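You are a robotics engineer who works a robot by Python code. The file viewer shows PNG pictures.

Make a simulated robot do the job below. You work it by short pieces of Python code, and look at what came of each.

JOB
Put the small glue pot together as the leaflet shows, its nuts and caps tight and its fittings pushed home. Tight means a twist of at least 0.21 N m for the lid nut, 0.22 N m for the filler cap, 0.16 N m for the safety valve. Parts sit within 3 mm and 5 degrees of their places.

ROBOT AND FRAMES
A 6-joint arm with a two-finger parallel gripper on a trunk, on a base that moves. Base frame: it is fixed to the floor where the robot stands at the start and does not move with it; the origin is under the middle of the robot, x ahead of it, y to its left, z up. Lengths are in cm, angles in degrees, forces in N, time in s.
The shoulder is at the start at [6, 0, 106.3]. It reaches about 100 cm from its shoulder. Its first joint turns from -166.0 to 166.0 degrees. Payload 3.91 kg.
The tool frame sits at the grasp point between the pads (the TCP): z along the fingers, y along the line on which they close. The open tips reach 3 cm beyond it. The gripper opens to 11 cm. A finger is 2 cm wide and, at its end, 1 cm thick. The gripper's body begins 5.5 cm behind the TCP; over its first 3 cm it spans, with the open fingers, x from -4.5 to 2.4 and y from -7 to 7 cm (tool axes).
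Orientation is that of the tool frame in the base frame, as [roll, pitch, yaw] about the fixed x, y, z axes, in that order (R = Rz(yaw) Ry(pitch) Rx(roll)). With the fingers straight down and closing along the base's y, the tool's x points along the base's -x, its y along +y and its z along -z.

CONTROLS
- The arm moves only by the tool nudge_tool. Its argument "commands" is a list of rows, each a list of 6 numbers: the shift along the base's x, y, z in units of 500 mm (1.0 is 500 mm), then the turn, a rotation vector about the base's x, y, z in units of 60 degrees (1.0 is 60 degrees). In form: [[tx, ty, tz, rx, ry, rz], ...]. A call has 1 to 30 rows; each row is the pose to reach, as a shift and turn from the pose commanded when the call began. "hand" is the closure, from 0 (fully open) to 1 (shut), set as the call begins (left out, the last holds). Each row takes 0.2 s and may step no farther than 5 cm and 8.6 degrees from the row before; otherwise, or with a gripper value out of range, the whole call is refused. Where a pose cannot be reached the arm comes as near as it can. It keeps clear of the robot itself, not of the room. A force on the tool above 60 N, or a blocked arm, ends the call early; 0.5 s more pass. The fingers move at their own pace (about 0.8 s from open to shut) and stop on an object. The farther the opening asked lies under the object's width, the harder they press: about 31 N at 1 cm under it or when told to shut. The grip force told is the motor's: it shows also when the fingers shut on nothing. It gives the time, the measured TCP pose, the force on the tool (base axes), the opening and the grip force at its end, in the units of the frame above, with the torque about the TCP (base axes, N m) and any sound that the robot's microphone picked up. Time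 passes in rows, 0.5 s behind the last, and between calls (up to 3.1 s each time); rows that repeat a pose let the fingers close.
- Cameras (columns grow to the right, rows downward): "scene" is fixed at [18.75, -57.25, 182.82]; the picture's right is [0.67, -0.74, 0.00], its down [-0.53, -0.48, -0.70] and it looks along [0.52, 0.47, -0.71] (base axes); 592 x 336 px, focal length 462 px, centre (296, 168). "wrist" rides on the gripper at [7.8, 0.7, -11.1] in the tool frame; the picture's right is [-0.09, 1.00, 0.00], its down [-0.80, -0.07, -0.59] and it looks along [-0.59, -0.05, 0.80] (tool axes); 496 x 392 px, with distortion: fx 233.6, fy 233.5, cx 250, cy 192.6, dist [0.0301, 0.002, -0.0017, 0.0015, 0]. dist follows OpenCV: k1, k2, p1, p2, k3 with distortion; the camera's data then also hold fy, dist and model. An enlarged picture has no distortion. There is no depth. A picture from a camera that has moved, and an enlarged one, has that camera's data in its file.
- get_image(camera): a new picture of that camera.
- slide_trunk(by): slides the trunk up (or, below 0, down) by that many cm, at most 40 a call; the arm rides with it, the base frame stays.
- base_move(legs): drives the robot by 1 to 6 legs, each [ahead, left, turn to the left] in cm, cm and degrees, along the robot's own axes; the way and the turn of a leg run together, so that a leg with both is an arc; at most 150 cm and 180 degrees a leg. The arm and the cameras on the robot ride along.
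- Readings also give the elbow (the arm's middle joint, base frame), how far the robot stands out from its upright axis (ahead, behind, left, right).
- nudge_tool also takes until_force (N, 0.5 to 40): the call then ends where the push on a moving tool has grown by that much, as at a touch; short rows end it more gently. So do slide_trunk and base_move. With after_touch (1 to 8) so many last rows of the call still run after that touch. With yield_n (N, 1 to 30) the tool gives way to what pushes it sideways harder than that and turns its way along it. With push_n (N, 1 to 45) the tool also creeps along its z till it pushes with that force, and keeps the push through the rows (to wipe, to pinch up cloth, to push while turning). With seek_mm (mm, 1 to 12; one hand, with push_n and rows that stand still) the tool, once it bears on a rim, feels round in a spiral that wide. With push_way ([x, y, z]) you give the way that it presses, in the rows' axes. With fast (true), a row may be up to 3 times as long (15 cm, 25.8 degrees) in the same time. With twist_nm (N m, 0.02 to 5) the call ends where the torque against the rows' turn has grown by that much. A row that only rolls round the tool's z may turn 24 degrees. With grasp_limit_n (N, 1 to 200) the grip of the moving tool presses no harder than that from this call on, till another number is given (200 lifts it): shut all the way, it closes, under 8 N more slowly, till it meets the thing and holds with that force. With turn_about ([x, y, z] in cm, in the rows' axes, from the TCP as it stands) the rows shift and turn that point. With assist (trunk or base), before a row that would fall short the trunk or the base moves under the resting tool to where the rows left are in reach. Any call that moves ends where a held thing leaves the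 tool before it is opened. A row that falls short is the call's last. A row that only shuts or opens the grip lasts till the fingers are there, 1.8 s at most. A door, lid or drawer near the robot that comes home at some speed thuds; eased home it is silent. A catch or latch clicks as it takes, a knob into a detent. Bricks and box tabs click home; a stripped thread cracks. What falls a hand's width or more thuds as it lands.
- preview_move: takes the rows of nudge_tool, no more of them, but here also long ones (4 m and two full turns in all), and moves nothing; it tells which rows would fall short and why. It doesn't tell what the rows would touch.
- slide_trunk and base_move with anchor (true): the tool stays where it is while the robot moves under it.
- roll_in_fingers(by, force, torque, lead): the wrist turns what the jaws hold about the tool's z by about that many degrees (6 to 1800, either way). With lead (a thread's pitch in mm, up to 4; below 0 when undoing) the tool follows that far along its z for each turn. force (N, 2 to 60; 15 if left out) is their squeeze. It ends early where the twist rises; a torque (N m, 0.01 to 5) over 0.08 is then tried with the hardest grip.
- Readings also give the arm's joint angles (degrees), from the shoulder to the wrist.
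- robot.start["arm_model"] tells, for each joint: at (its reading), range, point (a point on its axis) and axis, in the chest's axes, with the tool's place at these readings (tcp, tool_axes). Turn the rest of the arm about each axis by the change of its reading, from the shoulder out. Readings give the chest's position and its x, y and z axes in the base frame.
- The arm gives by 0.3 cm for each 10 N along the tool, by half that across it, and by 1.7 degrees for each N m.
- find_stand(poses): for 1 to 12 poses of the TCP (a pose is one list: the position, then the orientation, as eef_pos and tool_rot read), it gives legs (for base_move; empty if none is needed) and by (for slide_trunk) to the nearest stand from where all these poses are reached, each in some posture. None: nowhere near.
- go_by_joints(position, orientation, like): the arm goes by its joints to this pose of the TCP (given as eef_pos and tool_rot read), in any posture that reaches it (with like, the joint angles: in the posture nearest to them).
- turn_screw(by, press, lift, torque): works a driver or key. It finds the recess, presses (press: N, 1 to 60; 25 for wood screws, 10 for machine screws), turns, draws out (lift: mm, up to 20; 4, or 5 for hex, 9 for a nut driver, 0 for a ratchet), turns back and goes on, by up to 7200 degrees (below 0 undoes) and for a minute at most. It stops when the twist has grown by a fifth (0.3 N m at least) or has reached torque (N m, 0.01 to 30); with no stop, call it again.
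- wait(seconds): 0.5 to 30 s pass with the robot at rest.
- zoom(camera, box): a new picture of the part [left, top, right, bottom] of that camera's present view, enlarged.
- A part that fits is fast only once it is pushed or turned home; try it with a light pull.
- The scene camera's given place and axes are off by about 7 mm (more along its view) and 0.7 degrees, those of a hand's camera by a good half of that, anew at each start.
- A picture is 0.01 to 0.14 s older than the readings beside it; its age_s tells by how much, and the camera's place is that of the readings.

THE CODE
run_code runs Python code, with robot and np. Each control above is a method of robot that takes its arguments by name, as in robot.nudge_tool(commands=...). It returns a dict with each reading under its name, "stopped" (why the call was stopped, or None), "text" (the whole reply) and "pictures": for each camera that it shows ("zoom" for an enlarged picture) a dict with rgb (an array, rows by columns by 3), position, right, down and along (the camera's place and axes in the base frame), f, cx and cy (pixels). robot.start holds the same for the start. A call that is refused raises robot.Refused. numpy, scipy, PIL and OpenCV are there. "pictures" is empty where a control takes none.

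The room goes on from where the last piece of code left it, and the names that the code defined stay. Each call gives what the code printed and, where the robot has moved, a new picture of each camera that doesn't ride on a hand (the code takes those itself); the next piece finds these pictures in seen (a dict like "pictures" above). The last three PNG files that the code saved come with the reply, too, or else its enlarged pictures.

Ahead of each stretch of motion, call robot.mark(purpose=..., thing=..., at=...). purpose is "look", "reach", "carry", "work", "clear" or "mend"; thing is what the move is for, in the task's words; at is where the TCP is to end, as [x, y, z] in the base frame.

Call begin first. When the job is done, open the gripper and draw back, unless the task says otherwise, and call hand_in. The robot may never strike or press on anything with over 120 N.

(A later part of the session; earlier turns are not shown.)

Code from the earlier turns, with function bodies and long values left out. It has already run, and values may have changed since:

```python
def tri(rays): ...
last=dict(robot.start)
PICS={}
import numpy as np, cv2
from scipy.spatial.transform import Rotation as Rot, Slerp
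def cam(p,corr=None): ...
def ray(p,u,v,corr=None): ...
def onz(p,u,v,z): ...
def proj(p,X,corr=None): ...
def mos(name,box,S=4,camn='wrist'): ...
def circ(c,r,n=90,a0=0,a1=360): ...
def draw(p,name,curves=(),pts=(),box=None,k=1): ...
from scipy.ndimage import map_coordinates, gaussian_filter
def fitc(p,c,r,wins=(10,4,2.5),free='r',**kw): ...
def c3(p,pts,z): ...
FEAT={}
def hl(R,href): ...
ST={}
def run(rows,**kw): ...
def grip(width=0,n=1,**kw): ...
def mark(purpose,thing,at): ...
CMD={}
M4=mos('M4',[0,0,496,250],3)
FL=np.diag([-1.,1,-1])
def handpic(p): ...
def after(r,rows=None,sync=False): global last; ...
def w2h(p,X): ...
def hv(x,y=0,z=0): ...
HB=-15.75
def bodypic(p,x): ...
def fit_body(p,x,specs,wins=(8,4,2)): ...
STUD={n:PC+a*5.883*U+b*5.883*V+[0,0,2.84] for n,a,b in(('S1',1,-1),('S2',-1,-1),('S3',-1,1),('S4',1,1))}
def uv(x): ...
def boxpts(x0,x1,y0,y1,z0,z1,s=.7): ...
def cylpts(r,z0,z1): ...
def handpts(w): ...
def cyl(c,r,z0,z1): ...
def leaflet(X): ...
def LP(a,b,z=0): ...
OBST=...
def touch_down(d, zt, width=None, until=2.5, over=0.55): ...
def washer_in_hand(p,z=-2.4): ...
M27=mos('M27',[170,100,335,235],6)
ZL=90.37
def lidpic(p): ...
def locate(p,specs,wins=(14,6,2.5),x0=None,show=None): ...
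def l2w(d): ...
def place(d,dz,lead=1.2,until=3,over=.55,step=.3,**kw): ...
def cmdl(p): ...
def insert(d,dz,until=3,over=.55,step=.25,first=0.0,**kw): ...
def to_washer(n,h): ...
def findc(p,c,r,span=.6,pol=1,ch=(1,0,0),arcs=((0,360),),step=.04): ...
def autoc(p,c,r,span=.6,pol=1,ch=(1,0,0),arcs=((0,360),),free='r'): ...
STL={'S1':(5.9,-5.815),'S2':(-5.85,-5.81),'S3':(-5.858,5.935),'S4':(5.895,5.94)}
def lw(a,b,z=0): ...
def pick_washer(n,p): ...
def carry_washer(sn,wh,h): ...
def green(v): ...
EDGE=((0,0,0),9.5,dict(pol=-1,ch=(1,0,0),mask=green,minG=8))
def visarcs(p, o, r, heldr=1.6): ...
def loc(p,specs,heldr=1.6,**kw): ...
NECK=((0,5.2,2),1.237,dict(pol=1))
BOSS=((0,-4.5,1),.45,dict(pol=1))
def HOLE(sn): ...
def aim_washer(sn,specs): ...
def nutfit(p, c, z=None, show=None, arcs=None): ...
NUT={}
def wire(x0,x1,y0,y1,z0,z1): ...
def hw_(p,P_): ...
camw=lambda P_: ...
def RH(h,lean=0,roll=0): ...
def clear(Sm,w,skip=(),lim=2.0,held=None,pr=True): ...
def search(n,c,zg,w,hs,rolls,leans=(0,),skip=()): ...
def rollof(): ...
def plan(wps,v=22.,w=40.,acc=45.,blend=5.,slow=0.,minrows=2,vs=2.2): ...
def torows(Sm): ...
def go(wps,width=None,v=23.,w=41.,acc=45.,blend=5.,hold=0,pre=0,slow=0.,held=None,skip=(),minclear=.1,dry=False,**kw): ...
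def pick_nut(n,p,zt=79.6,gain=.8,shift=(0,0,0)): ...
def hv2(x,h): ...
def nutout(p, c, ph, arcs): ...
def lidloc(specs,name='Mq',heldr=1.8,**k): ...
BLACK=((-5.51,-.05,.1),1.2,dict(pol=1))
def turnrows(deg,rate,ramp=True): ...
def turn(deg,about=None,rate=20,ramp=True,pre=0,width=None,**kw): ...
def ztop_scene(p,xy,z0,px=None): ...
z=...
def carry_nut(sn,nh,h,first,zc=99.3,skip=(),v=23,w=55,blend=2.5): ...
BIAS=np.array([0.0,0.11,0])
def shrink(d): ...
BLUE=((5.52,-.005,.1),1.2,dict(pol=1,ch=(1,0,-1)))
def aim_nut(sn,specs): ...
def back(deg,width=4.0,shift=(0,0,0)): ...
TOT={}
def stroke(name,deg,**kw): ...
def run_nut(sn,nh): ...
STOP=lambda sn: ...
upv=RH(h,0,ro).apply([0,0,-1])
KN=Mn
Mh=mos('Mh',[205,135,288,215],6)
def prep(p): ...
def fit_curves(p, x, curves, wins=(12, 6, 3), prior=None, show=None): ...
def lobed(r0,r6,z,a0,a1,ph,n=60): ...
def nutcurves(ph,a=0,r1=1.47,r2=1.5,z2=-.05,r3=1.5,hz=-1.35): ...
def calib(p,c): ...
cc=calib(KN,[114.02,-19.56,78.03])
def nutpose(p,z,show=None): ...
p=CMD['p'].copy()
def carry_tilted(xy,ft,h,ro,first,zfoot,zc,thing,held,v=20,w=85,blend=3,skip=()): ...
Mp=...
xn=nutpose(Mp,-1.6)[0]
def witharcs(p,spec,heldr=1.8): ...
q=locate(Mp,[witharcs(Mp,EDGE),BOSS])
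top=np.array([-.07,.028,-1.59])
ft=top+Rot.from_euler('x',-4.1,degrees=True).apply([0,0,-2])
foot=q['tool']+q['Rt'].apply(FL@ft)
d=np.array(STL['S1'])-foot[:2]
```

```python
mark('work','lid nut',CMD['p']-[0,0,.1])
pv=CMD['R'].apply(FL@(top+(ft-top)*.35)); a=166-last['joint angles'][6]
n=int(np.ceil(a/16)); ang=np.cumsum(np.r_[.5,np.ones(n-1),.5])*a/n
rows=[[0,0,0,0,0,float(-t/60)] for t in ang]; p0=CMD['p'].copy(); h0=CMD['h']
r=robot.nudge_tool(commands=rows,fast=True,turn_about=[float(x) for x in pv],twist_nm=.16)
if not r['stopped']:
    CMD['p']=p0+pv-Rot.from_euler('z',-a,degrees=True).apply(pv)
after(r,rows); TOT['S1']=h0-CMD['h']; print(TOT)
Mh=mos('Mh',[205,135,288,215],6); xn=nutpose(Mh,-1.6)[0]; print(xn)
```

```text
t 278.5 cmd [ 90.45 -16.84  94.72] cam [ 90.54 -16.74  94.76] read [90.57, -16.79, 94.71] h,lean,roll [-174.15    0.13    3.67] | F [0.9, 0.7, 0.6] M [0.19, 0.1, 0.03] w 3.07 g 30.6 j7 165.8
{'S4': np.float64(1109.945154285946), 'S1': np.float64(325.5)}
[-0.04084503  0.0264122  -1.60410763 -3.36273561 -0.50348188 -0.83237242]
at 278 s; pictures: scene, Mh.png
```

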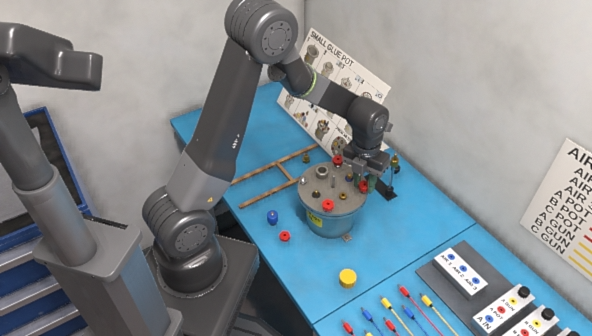

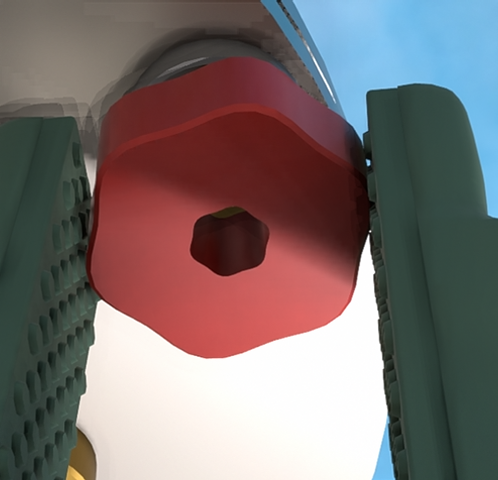

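```python
pv=CMD['R'].apply(FL@(top+(ft-top)*.35)); tg=CMD['p']+[pv[0],pv[1],-.05]
go([(*tg,CMD['h']+300,0,0)],width=4.0,pre=1,w=112,acc=90,skip=('S1','wS1'))
def final_stroke(sn,fastdeg,T=.36,slowrate=5,maxdeg=270):
    n=int(np.ceil(fastdeg/21)); st=[fastdeg/(n+.5)*.5]+[fastdeg/(n+.5)]*n if fastdeg>0 else []
    st+=[10] if fastdeg>0 else []
    while len(st)<29 and sum(st)+slowrate<=maxdeg: st.append(slowrate)
    ax=-CMD['R'].apply([0,0,1]); rows=[[0.]*6]+[[0,0,0]+[float(x) for x in -ax*t/60] for t in np.cumsum(st)]
    h0=CMD['h']; r=run(rows,hand=1.0,twist_nm=T); TOT[sn]=TOT.get(sn,0)+h0-CMD['h']; print('total',round(TOT[sn])); return r
ok=not stroke('S1',300,rate=22,pre=1,width=0,twist_nm=.14)['stopped']
if ok:
    back(300); ok=not stroke('S1',300,rate=22,pre=1,width=0,twist_nm=.14)['stopped']
if ok:
    Mh=mos('Mh',[205,135,288,215],6); o=nutfit(handpic(Mh),[0,0,-1.8]); print(o)
    b=270+((o[1]-15+15)%30-15); print('back',b); back(b)
    final_stroke('S1',1055-TOT['S1'],maxdeg=b)
Mh=mos('Mh',[205,135,288,215],6); print(nutfit(handpic(Mh),[0,0,-1.8]))
```

```text
fast rows 1.0 15
clear {('fing', 'lid'): (1.1, [90.4, -16.8, 94.7])}
t 282.5 cmd [ 90.53 -16.98  94.67] cam [ 90.76 -17.04  94.58] read [90.56, -16.98, 94.53] h,lean,roll [125.9    0.4    0.12] | F [0.0, 0.1, -0.2] M [-0.02, -0.02, -0.01] w 3.94 g 0.0 j7 -139.4
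t 286.4 cmd [ 90.53 -16.98  94.67] cam [ 90.55 -16.81  94.53] read [90.53, -16.92, 94.43] h,lean,roll [-173.86   -0.02   -0.06] | F [0.2, 1.7, -0.4] M [-0.01, -0.07, 0.03] w 3.01 g 31.4 j7 160.6
turned -300.0 sank 0.05
total 626
t 290.6 cmd [ 90.53 -16.98  94.67] cam [ 90.64 -16.93  94.61] read [90.5, -17.0, 94.55] h,lean,roll [126.12   0.13   0.21] | F [0.6, -0.2, 0.9] M [0.02, 0.04, -0.02] w 4.0 g 0.2 j7 -139.3
t 294.3 cmd [ 90.53 -16.98  94.67] cam [ 90.67 -16.88  94.54] read [90.65, -16.94, 94.42] h,lean,roll [-173.98    0.07    0.21] | F [-2.3, 0.1, 0.2] M [-0.04, -0.06, 0.06] w 3.0 g 31.5 j7 161.0
turned -300.0 sank 0.07
total 926
(array([ 0.15243402, -0.02968473, -1.8       ]), np.float64(43.68678582899346), np.float64(0.420639798381606), np.float64(0.021065609884707286))
back 268.68678582899344
t 297.8 cmd [ 90.53 -16.98  94.67] cam [ 90.61 -16.96  94.7 ] read [90.49, -17.02, 94.67] h,lean,roll [94.95  0.61  0.26] | F [-0.3, 0.5, -0.8] M [-0.03, 0.01, 0.01] w 4.03 g 0.1 j7 -108.8
t 302.9 cmd [ 90.57 -16.8   94.52] cam [ 90.59 -16.78  94.5 ] read [90.52, -16.84, 94.55] h,lean,roll [-81.45  -0.03   0.07] | F [1.2, 1.0, 0.5] M [0.04, 0.35, -0.21] w 3.05 g 30.9 j7 68.0
   > stopped in row 18: the torque grew by the amount asked; the commanded pose is now the measured one
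total 1101
(array([ 0.06194737, -0.01445303, -1.8       ]), np.float64(15.258581521861636), np.float64(0.4156883828330848), np.float64(0.020525187080743097))
at 303 s; pictures: scene, Mh.png
```

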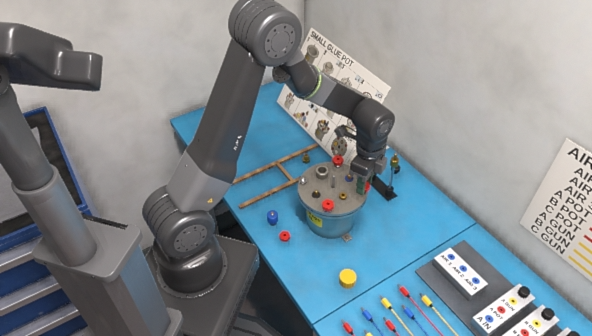

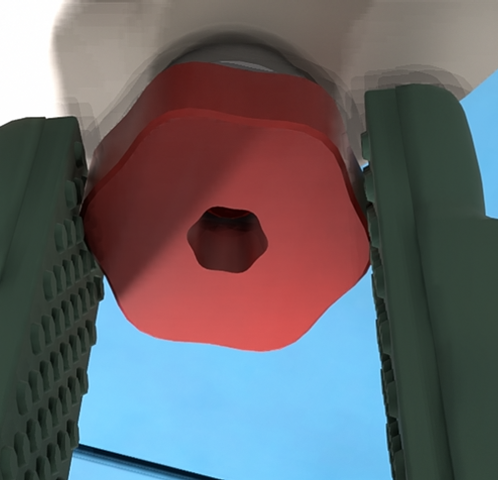

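```python
stroke('S1',4.5,rate=1.5,twist_nm=.75,ramp=False)
Mh=mos('Mh',[205,135,288,215],6); print(nutfit(handpic(Mh),[0,0,-1.8]))
```

```text
t 303.7 cmd [ 90.57 -16.8   94.52] cam [ 90.61 -16.85  94.55] read [90.53, -16.85, 94.55] h,lean,roll [-84.35  -0.21  -0.02] | F [1.4, 3.1, 1.0] M [-0.05, -0.11, 0.45] w 3.05 g 31.1 j7 70.8
turned -4.5 sank -0.05
total 1106
(array([ 0.05742051, -0.01618004, -1.8       ]), np.float64(15.466046467669736), np.float64(0.4155652823713887), np.float64(0.02050944029642158))
at 304 s; pictures: scene, Mh.png
```

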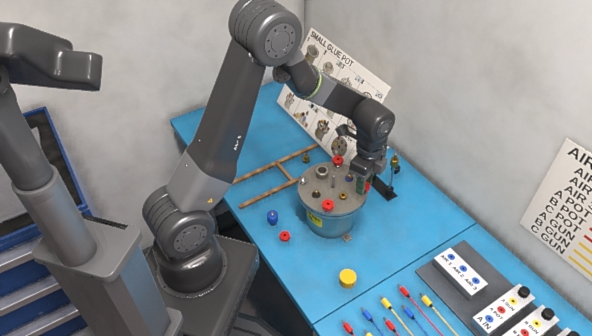

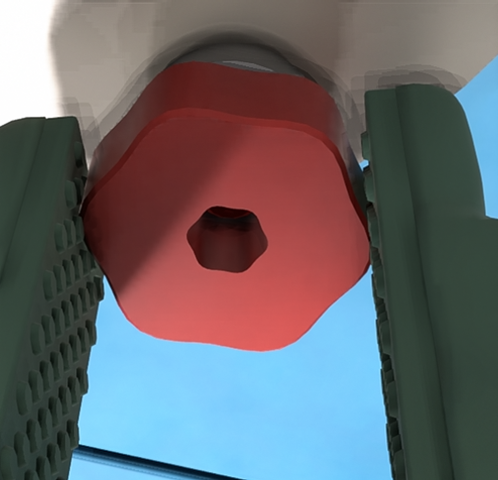

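```python
OBST['nS1']=cyl(STUD['S1'],1.6,91,93.0)
c=NUT['nutB']['c']; h=-14; g=np.r_[c[:2],0]+hv2((-.2,0),h)-BIAS; p=CMD['p'].copy()
mark('reach','lid nut',[g[0],g[1],79.7])
go([(p[0],p[1],100,CMD['h']),(g[0]+1,g[1]-1,100,h-8),(g[0],g[1],94,h),(g[0],g[1],86,h)],width=4.2,pre=1,blend=[3,4,2],slow=.8,skip=('wS1','nS1'))
Mn=mos('Mn',[120,20,380,235],4)
cn_=nutfit(Mn,np.r_[c[:2],78.03]); print(cn_,w2h(Mn,cn_[0]))
SH2=mos('SH2',[250,150,348,245],6,'scene')
```

```text
clear {('fing', 'lid'): (1.42, [90.6, -16.8, 94.8])}
t 308.5 cmd [72.36 -4.69 86.  ] cam [72.49 -4.74 86.07] read [72.41, -4.69, 86.03] h,lean,roll [-12.92   0.     0.13] | F [-0.4, 0.7, -0.3] M [-0.03, -0.03, 0.0] w 4.24 g 0.1 j7 16.0
(array([72.53826661, -4.52845259, 78.03      ]), np.float64(1.9405487966630695), np.float64(0.4094580164685665), np.float64(0.018151860168537755)) [-0.00307453  0.19953451 -8.03923756]
at 309 s; pictures: scene, Mn.png, SH2.png
```

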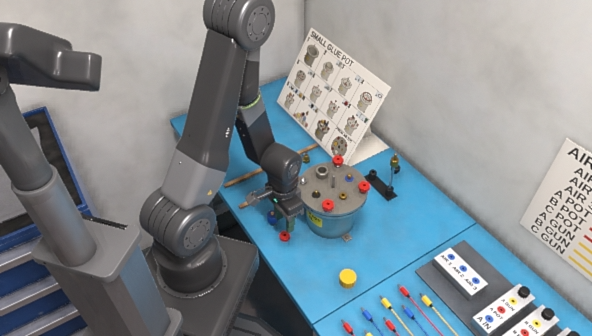

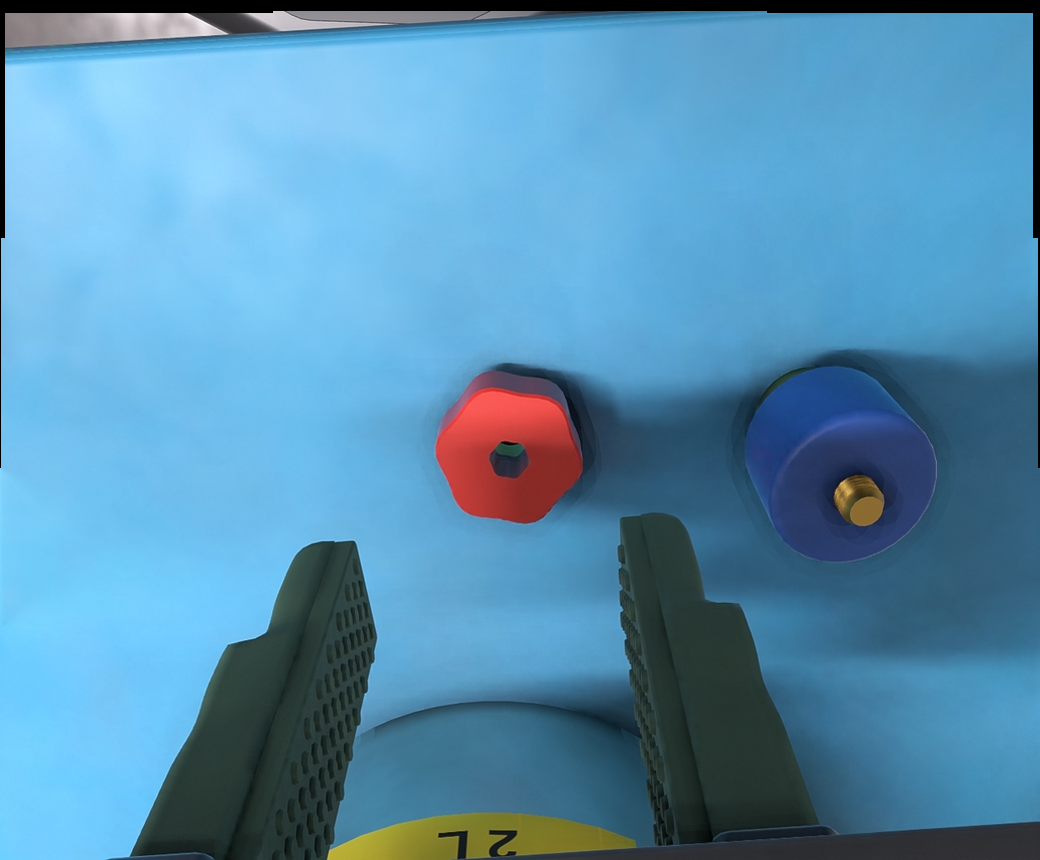

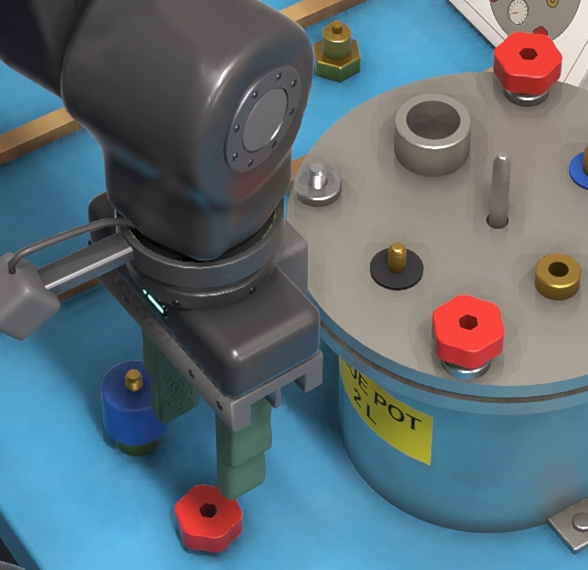

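```python
RG=Mn
def sync_h(): 
    dh=hl(ST['R'],CMD['h'])[0]-CMD['h']+.1; CMD['R']=Rot.from_euler('z',dh,degrees=True)*CMD['R']; CMD['h']+=dh
sync_h()
d=hv(-.08,.16)
go([(CMD['p'][0]+d[0],CMD['p'][1]+d[1],83,CMD['h']),(CMD['p'][0]+d[0],CMD['p'][1]+d[1],79.6,CMD['h'])],v=6,blend=1,skip=('nutB',))
grip(0); Mh=mos('Mh',[205,135,288,215],6)
z=78.03-Mh['tcp'][2]; xn=nutpose(Mh,z)[0]; print(z,xn); nh=nutfit(handpic(Mh),[0,0,(z+xn[2]+.06)/2])[0]; print(nh)
OBST.pop('nutB'); p=CMD['p'].copy()
if 2.9<last['gripper_width']<3.15:
    Mp=carry_nut('S3',nh,171,[(p[0],p[1],88,CMD['h'],0,0),(p[0],p[1],99.5,90,0,0)],v=15,w=85,blend=[1,3,2])
    q=locate(Mp,[witharcs(Mp,EDGE),witharcs(Mp,BLACK),witharcs(Mp,NECK)],show='c1')
```

```text
clear {('body', 'lid'): (0.96, [72.3, -4.6, 84.4]), ('fing', 'reg'): (1.26, [72.3, -4.5, 79.6])}
t 310.1 cmd [72.32 -4.51 79.6 ] cam [72.49 -4.51 79.7 ] read [72.36, -4.57, 79.68] h,lean,roll [-12.97   0.05   0.08] | F [-0.6, 0.8, -0.3] M [0.01, 0.0, 0.0] w 4.24 g 0.1 j7 16.1
t 311.3 cmd [72.32 -4.51 79.6 ] cam [72.49 -4.48 79.66] read [72.36, -4.53, 79.64] h,lean,roll [-12.97  -0.06   0.04] | F [0.7, -0.3, 0.8] M [-0.01, 0.01, 0.01] w 3.01 g 31.2 j7 16.2
   > mean force: [0.1, -0.05, -0.18]
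-1.631462732807634 [ 0.12955033 -0.01605663 -1.73121705 -0.14887642 -0.87712179 -0.18821657]
[ 0.08269349 -0.00660016 -1.65133989]
fast rows 1.0 19
clear {('body', 'lid'): (0.99, [72.3, -4.5, 79.9]), ('held', 'S3'): (0.7, [82.5, -2.5, 95.9]), ('held', 'wS3'): (1.22, [82.5, -2.5, 95.9]), ('fing', 'S3'): (1.41, [82.5, -2.5, 95.9])}
t 315.6 cmd [82.54 -2.52 95.87] cam [82.61 -2.64 95.97] read [82.44, -2.69, 95.91] h,lean,roll [170.36   0.11  -0.08] | F [0.9, -0.1, 0.4] M [0.05, 0.01, 0.0] w 3.01 g 31.0 j7 -165.1
locate [-0.044 -0.012  0.067] [(21, 0.1), (52, 1.75), (30, 0.17)]
at 316 s; pictures: scene, Mh.png, Mp.png, c1.png
```

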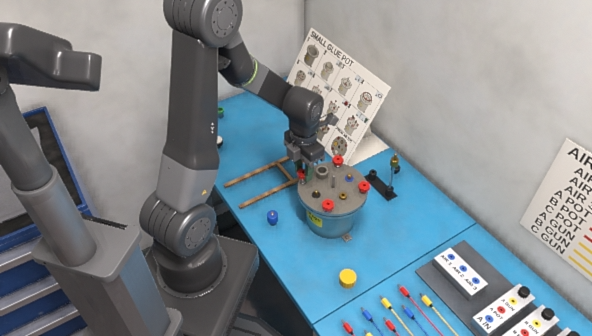

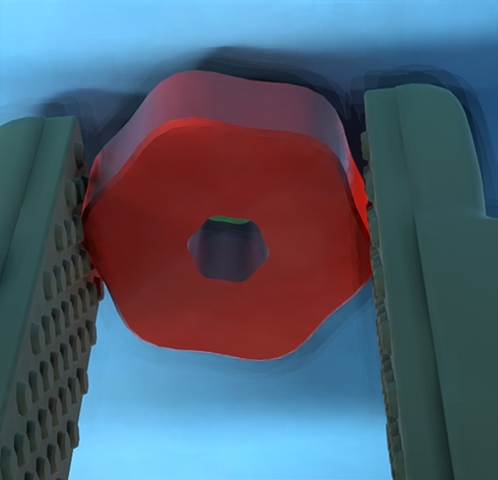

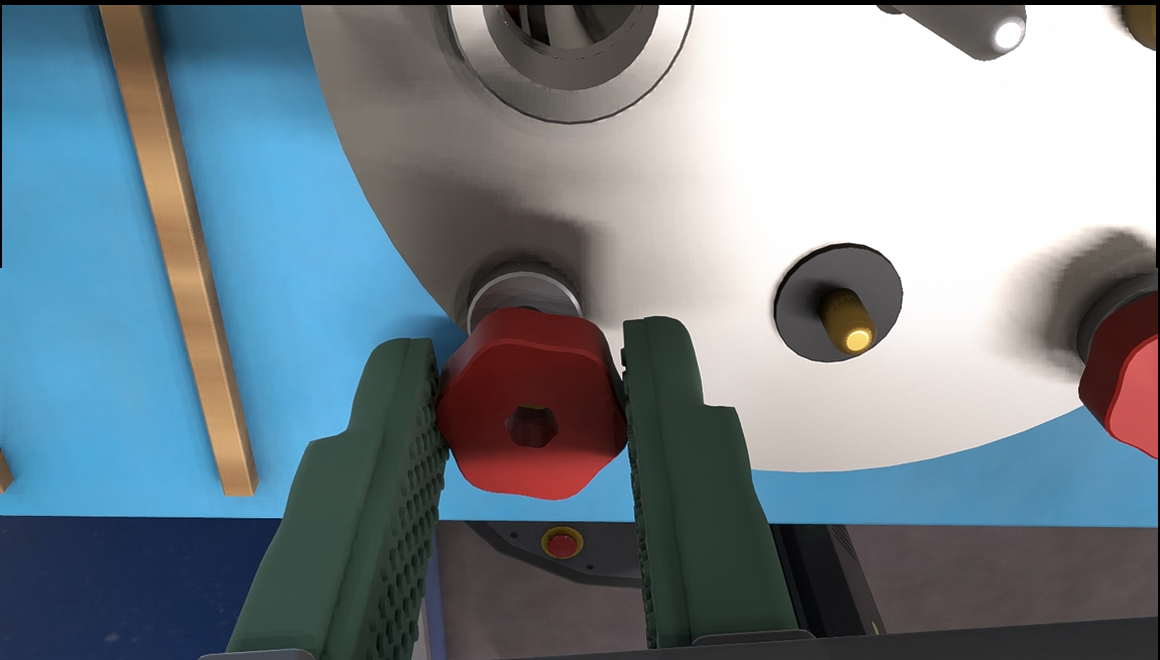

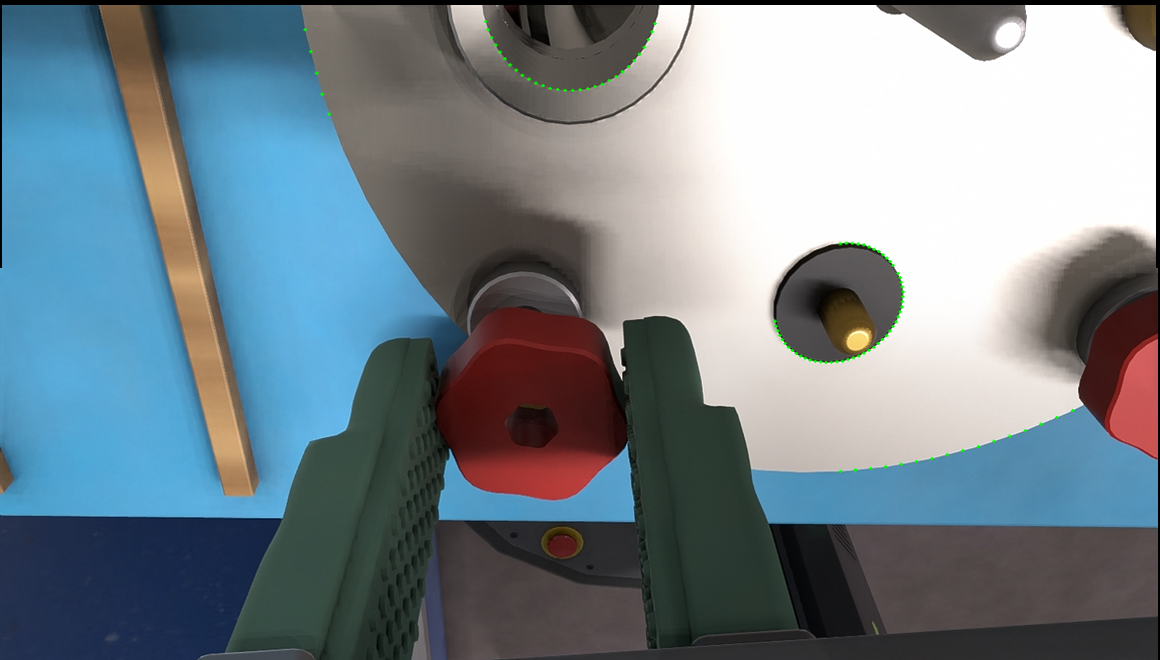

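```python
q=locate(Mp,[witharcs(Mp,EDGE),witharcs(Mp,NECK)])
nh=nutfit(handpic(Mp),nh)[0]; ft=nh-[0,0,2]
foot=q['tool']+q['Rt'].apply(FL@ft); print(nh,foot,STL['S3'],q['tool']-cmdl(Mp))
print('gauge stub',fitc(q,[-5.5,0,1.52],.21,pol=-1,wins=(6,2))[:2],'rod',fitc(q,*c3(q,[(996,36),(1010,21),(1024,32),(1008,49)],4.33),pol=-1,wins=(3,2))[:2])
d=np.array(STL['S3'])-foot[:2]
if np.linalg.norm(d)<.35:
    g=insert(l2w(shrink(d)),foot[2]-1.0,first=.08,until=9,step=.15,over=.35)
    Mq=mos('Mq',[110,70,400,235],4); q2=locate(Mq,[witharcs(Mq,EDGE),witharcs(Mq,NECK)]); print('foot',q2['tool']+q2['Rt'].apply(FL@ft))
```

```text
locate [-0.049 -0.01   0.061] [(21, 0.12), (30, 0.18)]
[ 0.08804094 -0.004353   -1.65133989] [-5.81758996  5.72962412  2.00611179] (-5.885, 5.935) [ 0.05040395 -0.1018413   0.1559203 ]
gauge stub (array([-5.5233576 , -0.02269225,  1.52      ]), np.float64(0.20035117886276402)) rod (array([-0.00264911, -0.0033668 ,  4.33      ]), np.float64(0.14856376183933825))
t 317.6 cmd [82.53 -2.36 94.63] cam [82.63 -2.36 94.88] read [82.49, -2.53, 94.91] h,lean,roll [170.41   0.11  -0.07] | F [-0.7, 3.2, 7.5] M [0.08, 0.05, -0.01] w 3.01 g 30.9 j7 -165.0
went down 1.25 of 1.01
locate [ 0.017 -0.078  0.121] [(23, 0.12), (32, 0.19)]
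foot [-5.80782633  5.92671808  0.97580653]
at 318 s; pictures: scene, Mq.png
```

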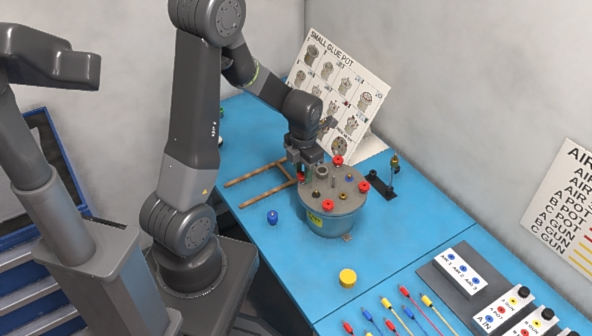

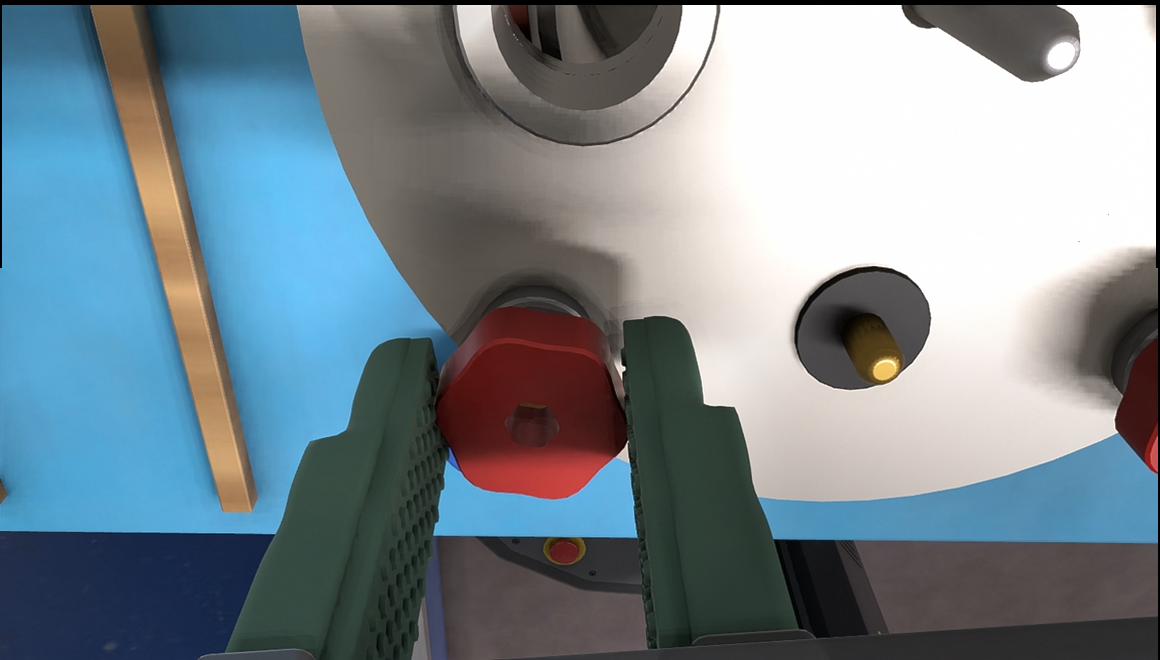

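```python
mark('work','lid nut',CMD['p']-[0,0,.1])
ok=not stroke('S3',min(334,169-last['joint angles'][6]),about=nh,rate=22,twist_nm=.14)['stopped']
sh=hv(nh[0],nh[1])*.8
for i in range(2):
    if ok:
        back(270,shift=sh if i==0 else (0,0,0)); ok=not stroke('S3',270,rate=22,pre=1,width=0,twist_nm=.14)['stopped']
if ok:
    Mh=mos('Mh',[205,135,288,215],6); o=nutfit(handpic(Mh),[0,0,-1.8]); print(o)
    b=270+(o[1]%30-15); print('back',b); back(b)
    final_stroke('S3',1058-TOT['S3'],maxdeg=b,slowrate=4)
Mh=mos('Mh',[205,135,288,215],6); print(nutfit(handpic(Mh),[0,0,-1.8]))
```

```text
t 321.2 cmd [82.53 -2.36 94.63] cam [82.7  -2.37 94.85] read [82.47, -2.38, 94.79] h,lean,roll [-162.97   -0.02   -0.08] | F [1.3, -0.9, 3.1] M [-0.03, 0.05, 0.03] w 3.01 g 30.7 j7 168.8
turned -334.0 sank 0.03
total 334
t 325.7 cmd [82.46 -2.38 94.63] cam [82.38 -2.37 94.79] read [82.28, -2.44, 94.71] h,lean,roll [106.78  -0.03   0.14] | F [-0.5, 0.1, -1.0] M [-0.01, 0.03, 0.01] w 4.02 g 0.0 j7 -100.8
t 329.4 cmd [82.46 -2.38 94.63] cam [82.44 -2.34 94.62] read [82.3, -2.38, 94.43] h,lean,roll [-163.43   -0.01    0.17] | F [-1.6, 1.8, -0.6] M [0.0, -0.03, 0.04] w 2.97 g 31.0 j7 169.5
turned -270.0 sank 0.18
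total 604
t 333.1 cmd [82.46 -2.38 94.63] cam [82.4  -2.48 94.66] read [82.43, -2.42, 94.55] h,lean,roll [106.63   0.22   0.25] | F [-0.2, -0.1, 0.5] M [-0.02, 0.01, -0.02] w 4.01 g 0.1 j7 -101.1
t 336.7 cmd [82.46 -2.38 94.63] cam [82.51 -2.45 94.59] read [82.33, -2.35, 94.53] h,lean,roll [-163.46   -0.14    0.16] | F [-3.0, 1.4, 1.0] M [0.0, -0.04, 0.02] w 3.01 g 31.7 j7 169.5
turned -270.0 sank 0.07
total 874
(array([ 0.07934943, -0.02841556, -1.8       ]), np.float64(14.913431884151228), np.float64(0.4207762490216085), np.float64(0.020514449235012014))
back 269.91343188415124
t 340.4 cmd [82.46 -2.38 94.63] cam [82.39 -2.52 94.66] read [82.36, -2.47, 94.62] h,lean,roll [106.7    0.23   0.23] | F [-1.2, 1.1, 0.0] M [-0.03, 0.0, 0.01] w 4.01 g 0.0 j7 -101.1
t 346.1 cmd [82.5  -2.38 94.53] cam [82.55 -2.33 94.5 ] read [82.39, -2.49, 94.6] h,lean,roll [-117.54    0.16   -0.01] | F [-2.5, -2.7, 2.2] M [-0.07, -0.22, -0.19] w 3.04 g 31.5 j7 123.5
   > stopped in row 20: the torque grew by the amount asked; the commanded pose is now the measured one
total 1098
(array([ 0.00565421, -0.01277101, -1.8       ]), np.float64(44.69381279231877), np.float64(0.41479960596122645), np.float64(0.020368201370194055))
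at 346 s; pictures: scene, Mh.png
```

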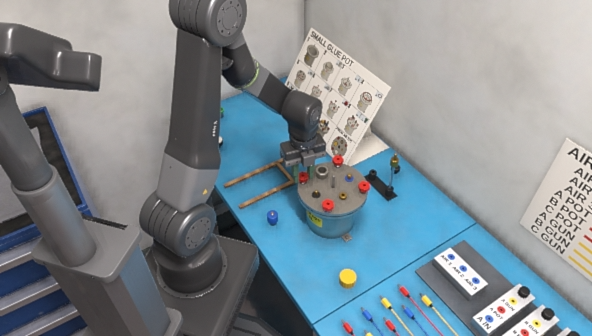

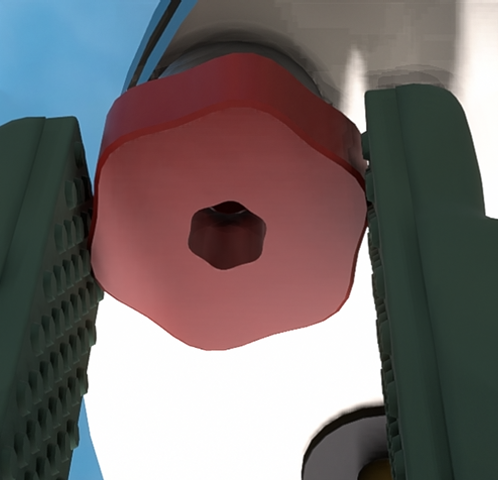

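```python
OBST['nS3']=cyl(STUD['S3'],1.6,91,93.0)
HT=np.array([105.74,-17.08,79.35]); p=CMD['p'].copy(); g=HT-BIAS
mark('reach','dip tube',[g[0],g[1],92.7])
go([(p[0],p[1],100.5,CMD['h']),(g[0],g[1],100.5,HB-5),(g[0],g[1],96.5,HB)],width=3.9,pre=1,w=60,blend=[3,3],slow=.8,skip=('wS3','nS3'))
sync_h()
Mt=mos('Mt',[180,60,330,235],6)
ST_=mos('ST_',[355,145,453,215],6,'scene')
```

```text
fast rows 1.0 14
clear {('fing', 'lid'): (1.43, [82.5, -2.4, 94.8]), ('fing', 'neck'): (1.18, [82.5, -2.4, 94.8]), ('fing', 'tube'): (1.11, [105.7, -17.2, 96.5])}
t 351.0 cmd [105.74 -17.19  96.5 ] cam [105.71 -17.36  96.68] read [105.56, -17.27, 96.59] h,lean,roll [-15.3   -0.16   0.29] | F [0.3, 0.4, 0.1] M [0.0, 0.01, -0.01] w 3.91 g 0.0 j7 4.7
at 351 s; pictures: scene, Mt.png, ST_.png
```

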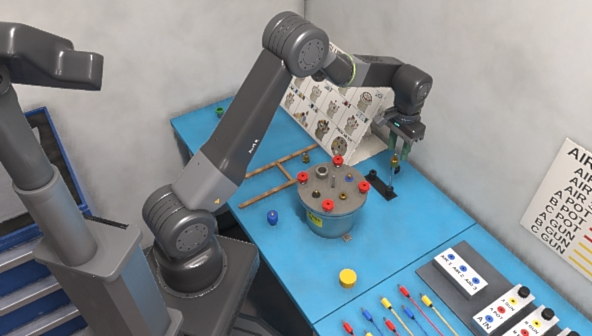

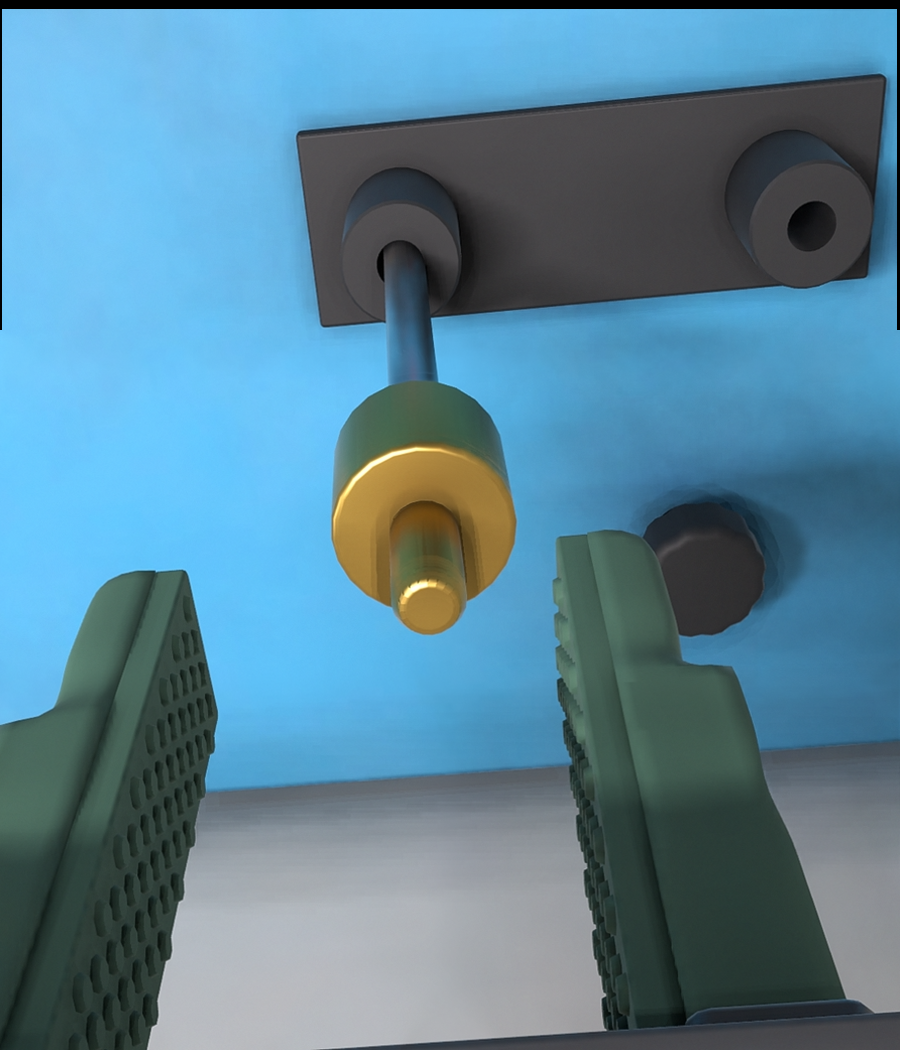

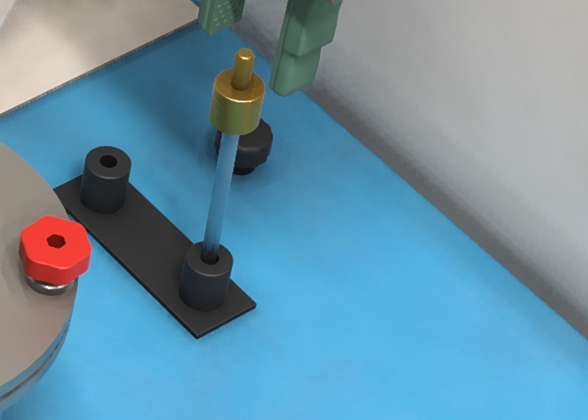

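```python
x,e=tri([ray(Mt,430.5,607),ray(ST_,245,52.5)]); print('top',x,e)
hs=fitc(Mt,*c3(Mt,[(787,226),(812,201),(836,226),(812,251)],79.33),pol=1,wins=(3,2)); print('stirrer holder',hs[:2],FEAT['holdS'])
ht=onz(Mt,402,263,79.33); print('holder',ht,w2h(Mt,ht),'top in hand',w2h(Mt,onz(Mt,430.5,607,93.13)))
for z in (91.3,91.5,91.7): print(z,c3(Mt,[(332,528),(420,447),(517,520),(490,582),(360,588)],z))
print('collar bottom',c3(Mt,[(340,432),(416,381),(498,428)],89.5),c3(Mt,[(340,432),(416,381),(498,428)],89.3))
tw=onz(Mt,430.5,607,93.13); a=w2h(Mt,ht); b=w2h(Mt,tw); d=hv(a[0]*.2+b[0]*.8,a[1]+.03); print(d)
```

```text
top [105.85662002 -16.78001568  93.20810052] [0.04, 0.04]
stirrer holder (array([107.92085883,  -9.59584692,  79.33      ]), np.float64(0.4643083476531341)) [107.83359023  -9.4827694   79.29010563]
holder [105.74777711 -17.22595428  79.33      ] [  0.04671061   0.05177046 -17.35500446] top in hand [ 0.08644689  0.56232977 -3.55723259]
91.3 (array([105.84270343, -16.85965113,  91.3       ]), 1.1507402884939275)
91.5 (array([105.75209856, -16.8262101 ,  91.5       ]), 1.136616520234243)
91.7 (array([105.66149369, -16.79276906,  91.7       ]), 1.122492751964807)
collar bottom (array([105.7139896, -16.8599055,  89.5      ]), 1.1762023107439143) (array([105.79415895, -16.89002282,  89.3       ]), 1.1892025488310516)
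[0.09719066 0.0583316  0.        ]
at 351 s; pictures: none, as the robot has not moved
```

```python
go([(CMD['p'][0]+d[0]*.8,CMD['p'][1]+d[1]*.8,92.5,HB)],v=7,skip=('tube',))
grip(0)
Mt2=mos('Mt2',[180,60,330,235],6)
ST2=mos('ST2',[355,145,453,215],6,'scene')
```

```text
clear {}
t 352.3 cmd [105.82 -17.14  92.5 ] cam [105.76 -17.26  92.5 ] read [105.72, -17.29, 92.5] h,lean,roll [-15.94  -0.27   0.29] | F [0.1, 1.3, -0.5] M [-0.01, -0.01, 0.0] w 3.91 g 0.0 j7 5.2
t 353.0 cmd [105.82 -17.14  92.5 ] cam [105.78 -17.28  92.58] read [105.63, -17.38, 92.55] h,lean,roll [-15.84   0.01  -0.  ] | F [-0.3, 0.1, -0.1] M [-0.05, 0.0, 0.0] w 2.27 g 31.6 j7 5.4
   > mean force: [0.01, 0.02, 0.42]
at 353 s; pictures: scene, Mt2.png, ST2.png
```

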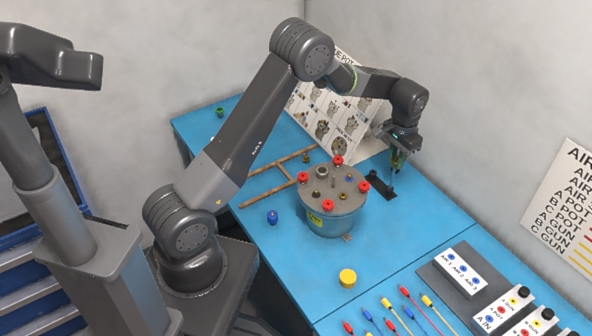

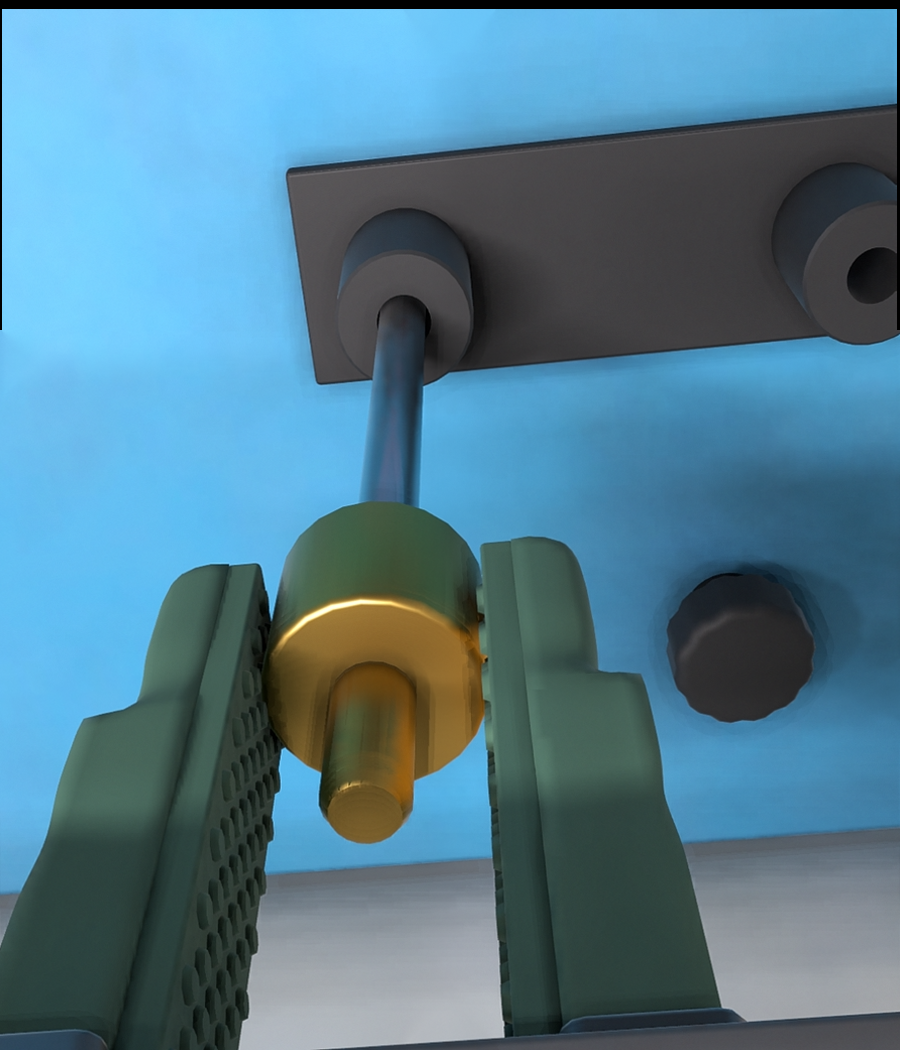

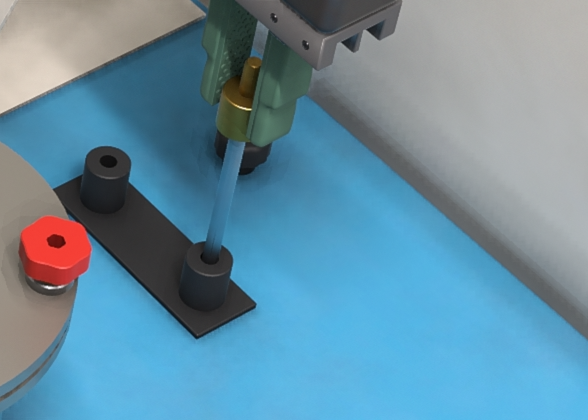

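```python
hp=handpic(Mt2); a=onz(hp,365,813,93.15-92.56); b=onz(hp,402,321,79.33-92.56); ft=b+(b-a)*3.03/(a[2]-b[2]); print(a,b,ft,'hole',onz(hp,404,321,79.33-92.56))
OBST.pop('tube'); OBST['holderT']=cyl(HT,1.25,76,79.4); p=CMD['p'].copy()
BIAS=np.array([0.03,0.02,0])
tg=lw(0,-4.5,1.45)-RH(HB).apply(FL@ft)-BIAS
mark('carry','dip tube',[tg[0],tg[1],94.5])
go([(p[0],p[1],100,HB),(p[0],p[1],111,HB),(tg[0],tg[1],111,HB),(*tg,HB)],v=17,blend=[1,4,2.5],slow=1.5,held=np.linspace(ft,[0,0,-3],20),skip=('holderT',))
Mp=mos('Mp',[150,20,360,200],5)
SP=mos('SP',[295,150,393,225],6,'scene')
```

```text
[-0.11223569 -0.04071375  0.59      ] [ -0.1508213    0.12641322 -13.23      ] [ -0.1592811    0.16305538 -16.26      ] hole [ -0.14753027   0.16051254 -13.23      ]
clear {('held', 'boss'): (0.42, [85.4, -14.3, 108.1]), ('held', 'lid'): (1.42, [85.4, -14.3, 108.1])}
t 356.7 cmd [ 85.37 -14.25 108.08] cam [ 85.39 -14.32 108.25] read [85.24, -14.28, 108.3] h,lean,roll [-15.88  -0.01  -0.  ] | F [0.1, -0.1, -0.7] M [-0.02, 0.01, 0.0] w 2.26 g 30.8 j7 4.3
at 357 s; pictures: scene, Mp.png, SP.png
```

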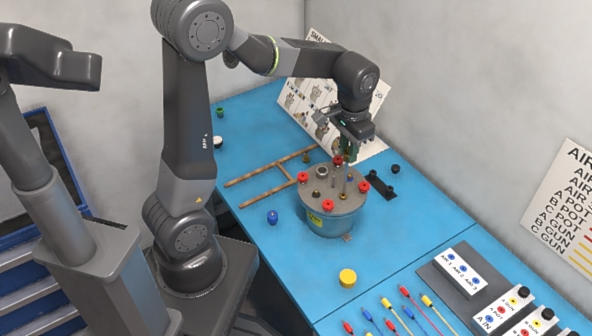

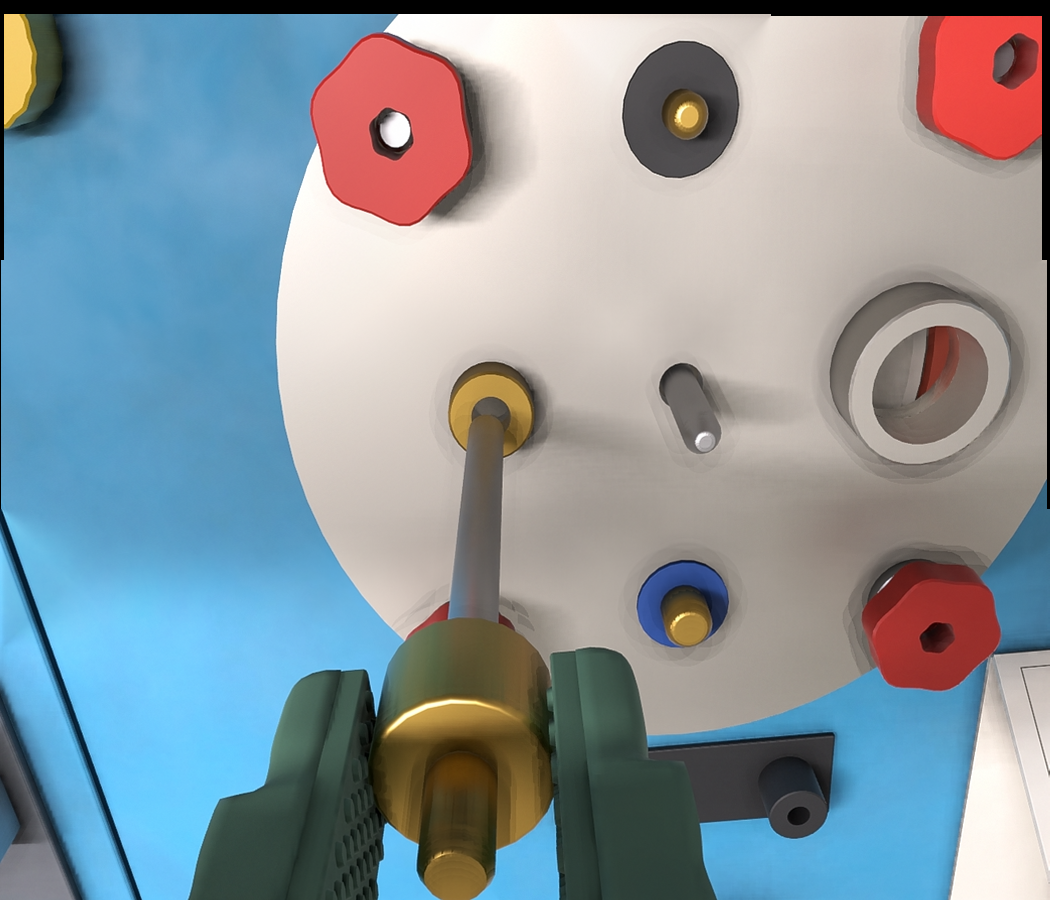

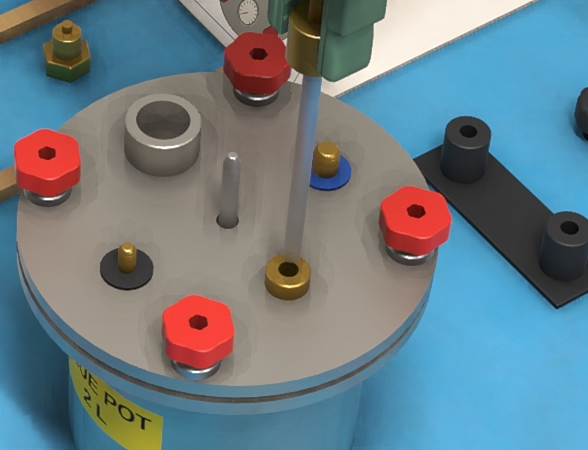

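```python
q=locate(Mp,[witharcs(Mp,EDGE),NECK,((0,-4.5,1),.45,dict(pol=1,arcs=((100,260),)))])
tol=lambda q,x:q['tool']+q['Rt'].apply(FL@np.array(x))
foot=tol(q,ft); print('foot',foot,'top',tol(q,a),q['tool']-cmdl(Mp))
draw(q,'c1',curves=[circ(foot,.25,16),circ(tol(q,ft+[0,0,.5]),.4,20),circ([0,-4.5,1],.45,24)]+[circ(tol(q,ft+(a-ft)*t),.4,12) for t in(.3,.6)],box=[420,350,560,620],k=4)
qs=locate(dict(SP,tcp=Mp['tcp'],R=Mp['R']),[NECK,BOSS,((0,0,0),9.5,dict(pol=-1,ch=(1,0,0),arcs=((150,270),)))],wins=(5,3,2))
draw(qs,'c2',curves=[circ(foot,.25,10),circ(tol(q,ft+[0,0,.5]),.4,12),circ([0,-4.5,1],.45,16)]+[circ(tol(q,ft+(a-ft)*t),.4,10) for t in(.3,.6)],box=[250,130,330,310],k=6)
for k in('gstub','rstub'): pass
print('stubs',fitc(q,[-5.5,0,1.52],.2,pol=-1,wins=(4,2))[:2],fitc(q,[5.5,0,1.55],.45,pol=0,arcs=((-60,60),),wins=(4,2))[:2],fitc(q,[5.5,0,.1],1.2,pol=1,ch=(1,0,-1),arcs=((60,300),),wins=(4,2))[:2],'rod',onz(q,705,440,4.33))
```

```text
locate [-0.086  0.048  0.108] [(58, 0.15), (72, 0.36), (32, 0.65)]
foot [-0.07425079 -4.53952978  1.72666181] top [-0.02448088 -4.74220483 18.57666717] [-0.04809809 -0.01134995  0.27664293]
locate [-0.059  0.009  0.111] [(72, 0.07), (72, 0.23), (62, 0.07)]
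stubs (array([-5.50679142,  0.0123052 ,  1.52      ]), np.float64(0.18970391696068092)) (array([ 5.36801986, -0.01020289,  1.55      ]), np.float64(0.6445059041651527)) (array([ 5.51949149, -0.01304768,  0.1       ]), np.float64(1.198254839085894)) rod [-0.04182892 -0.02021681  4.33      ]
at 357 s; pictures: c1.png, c2.png
```

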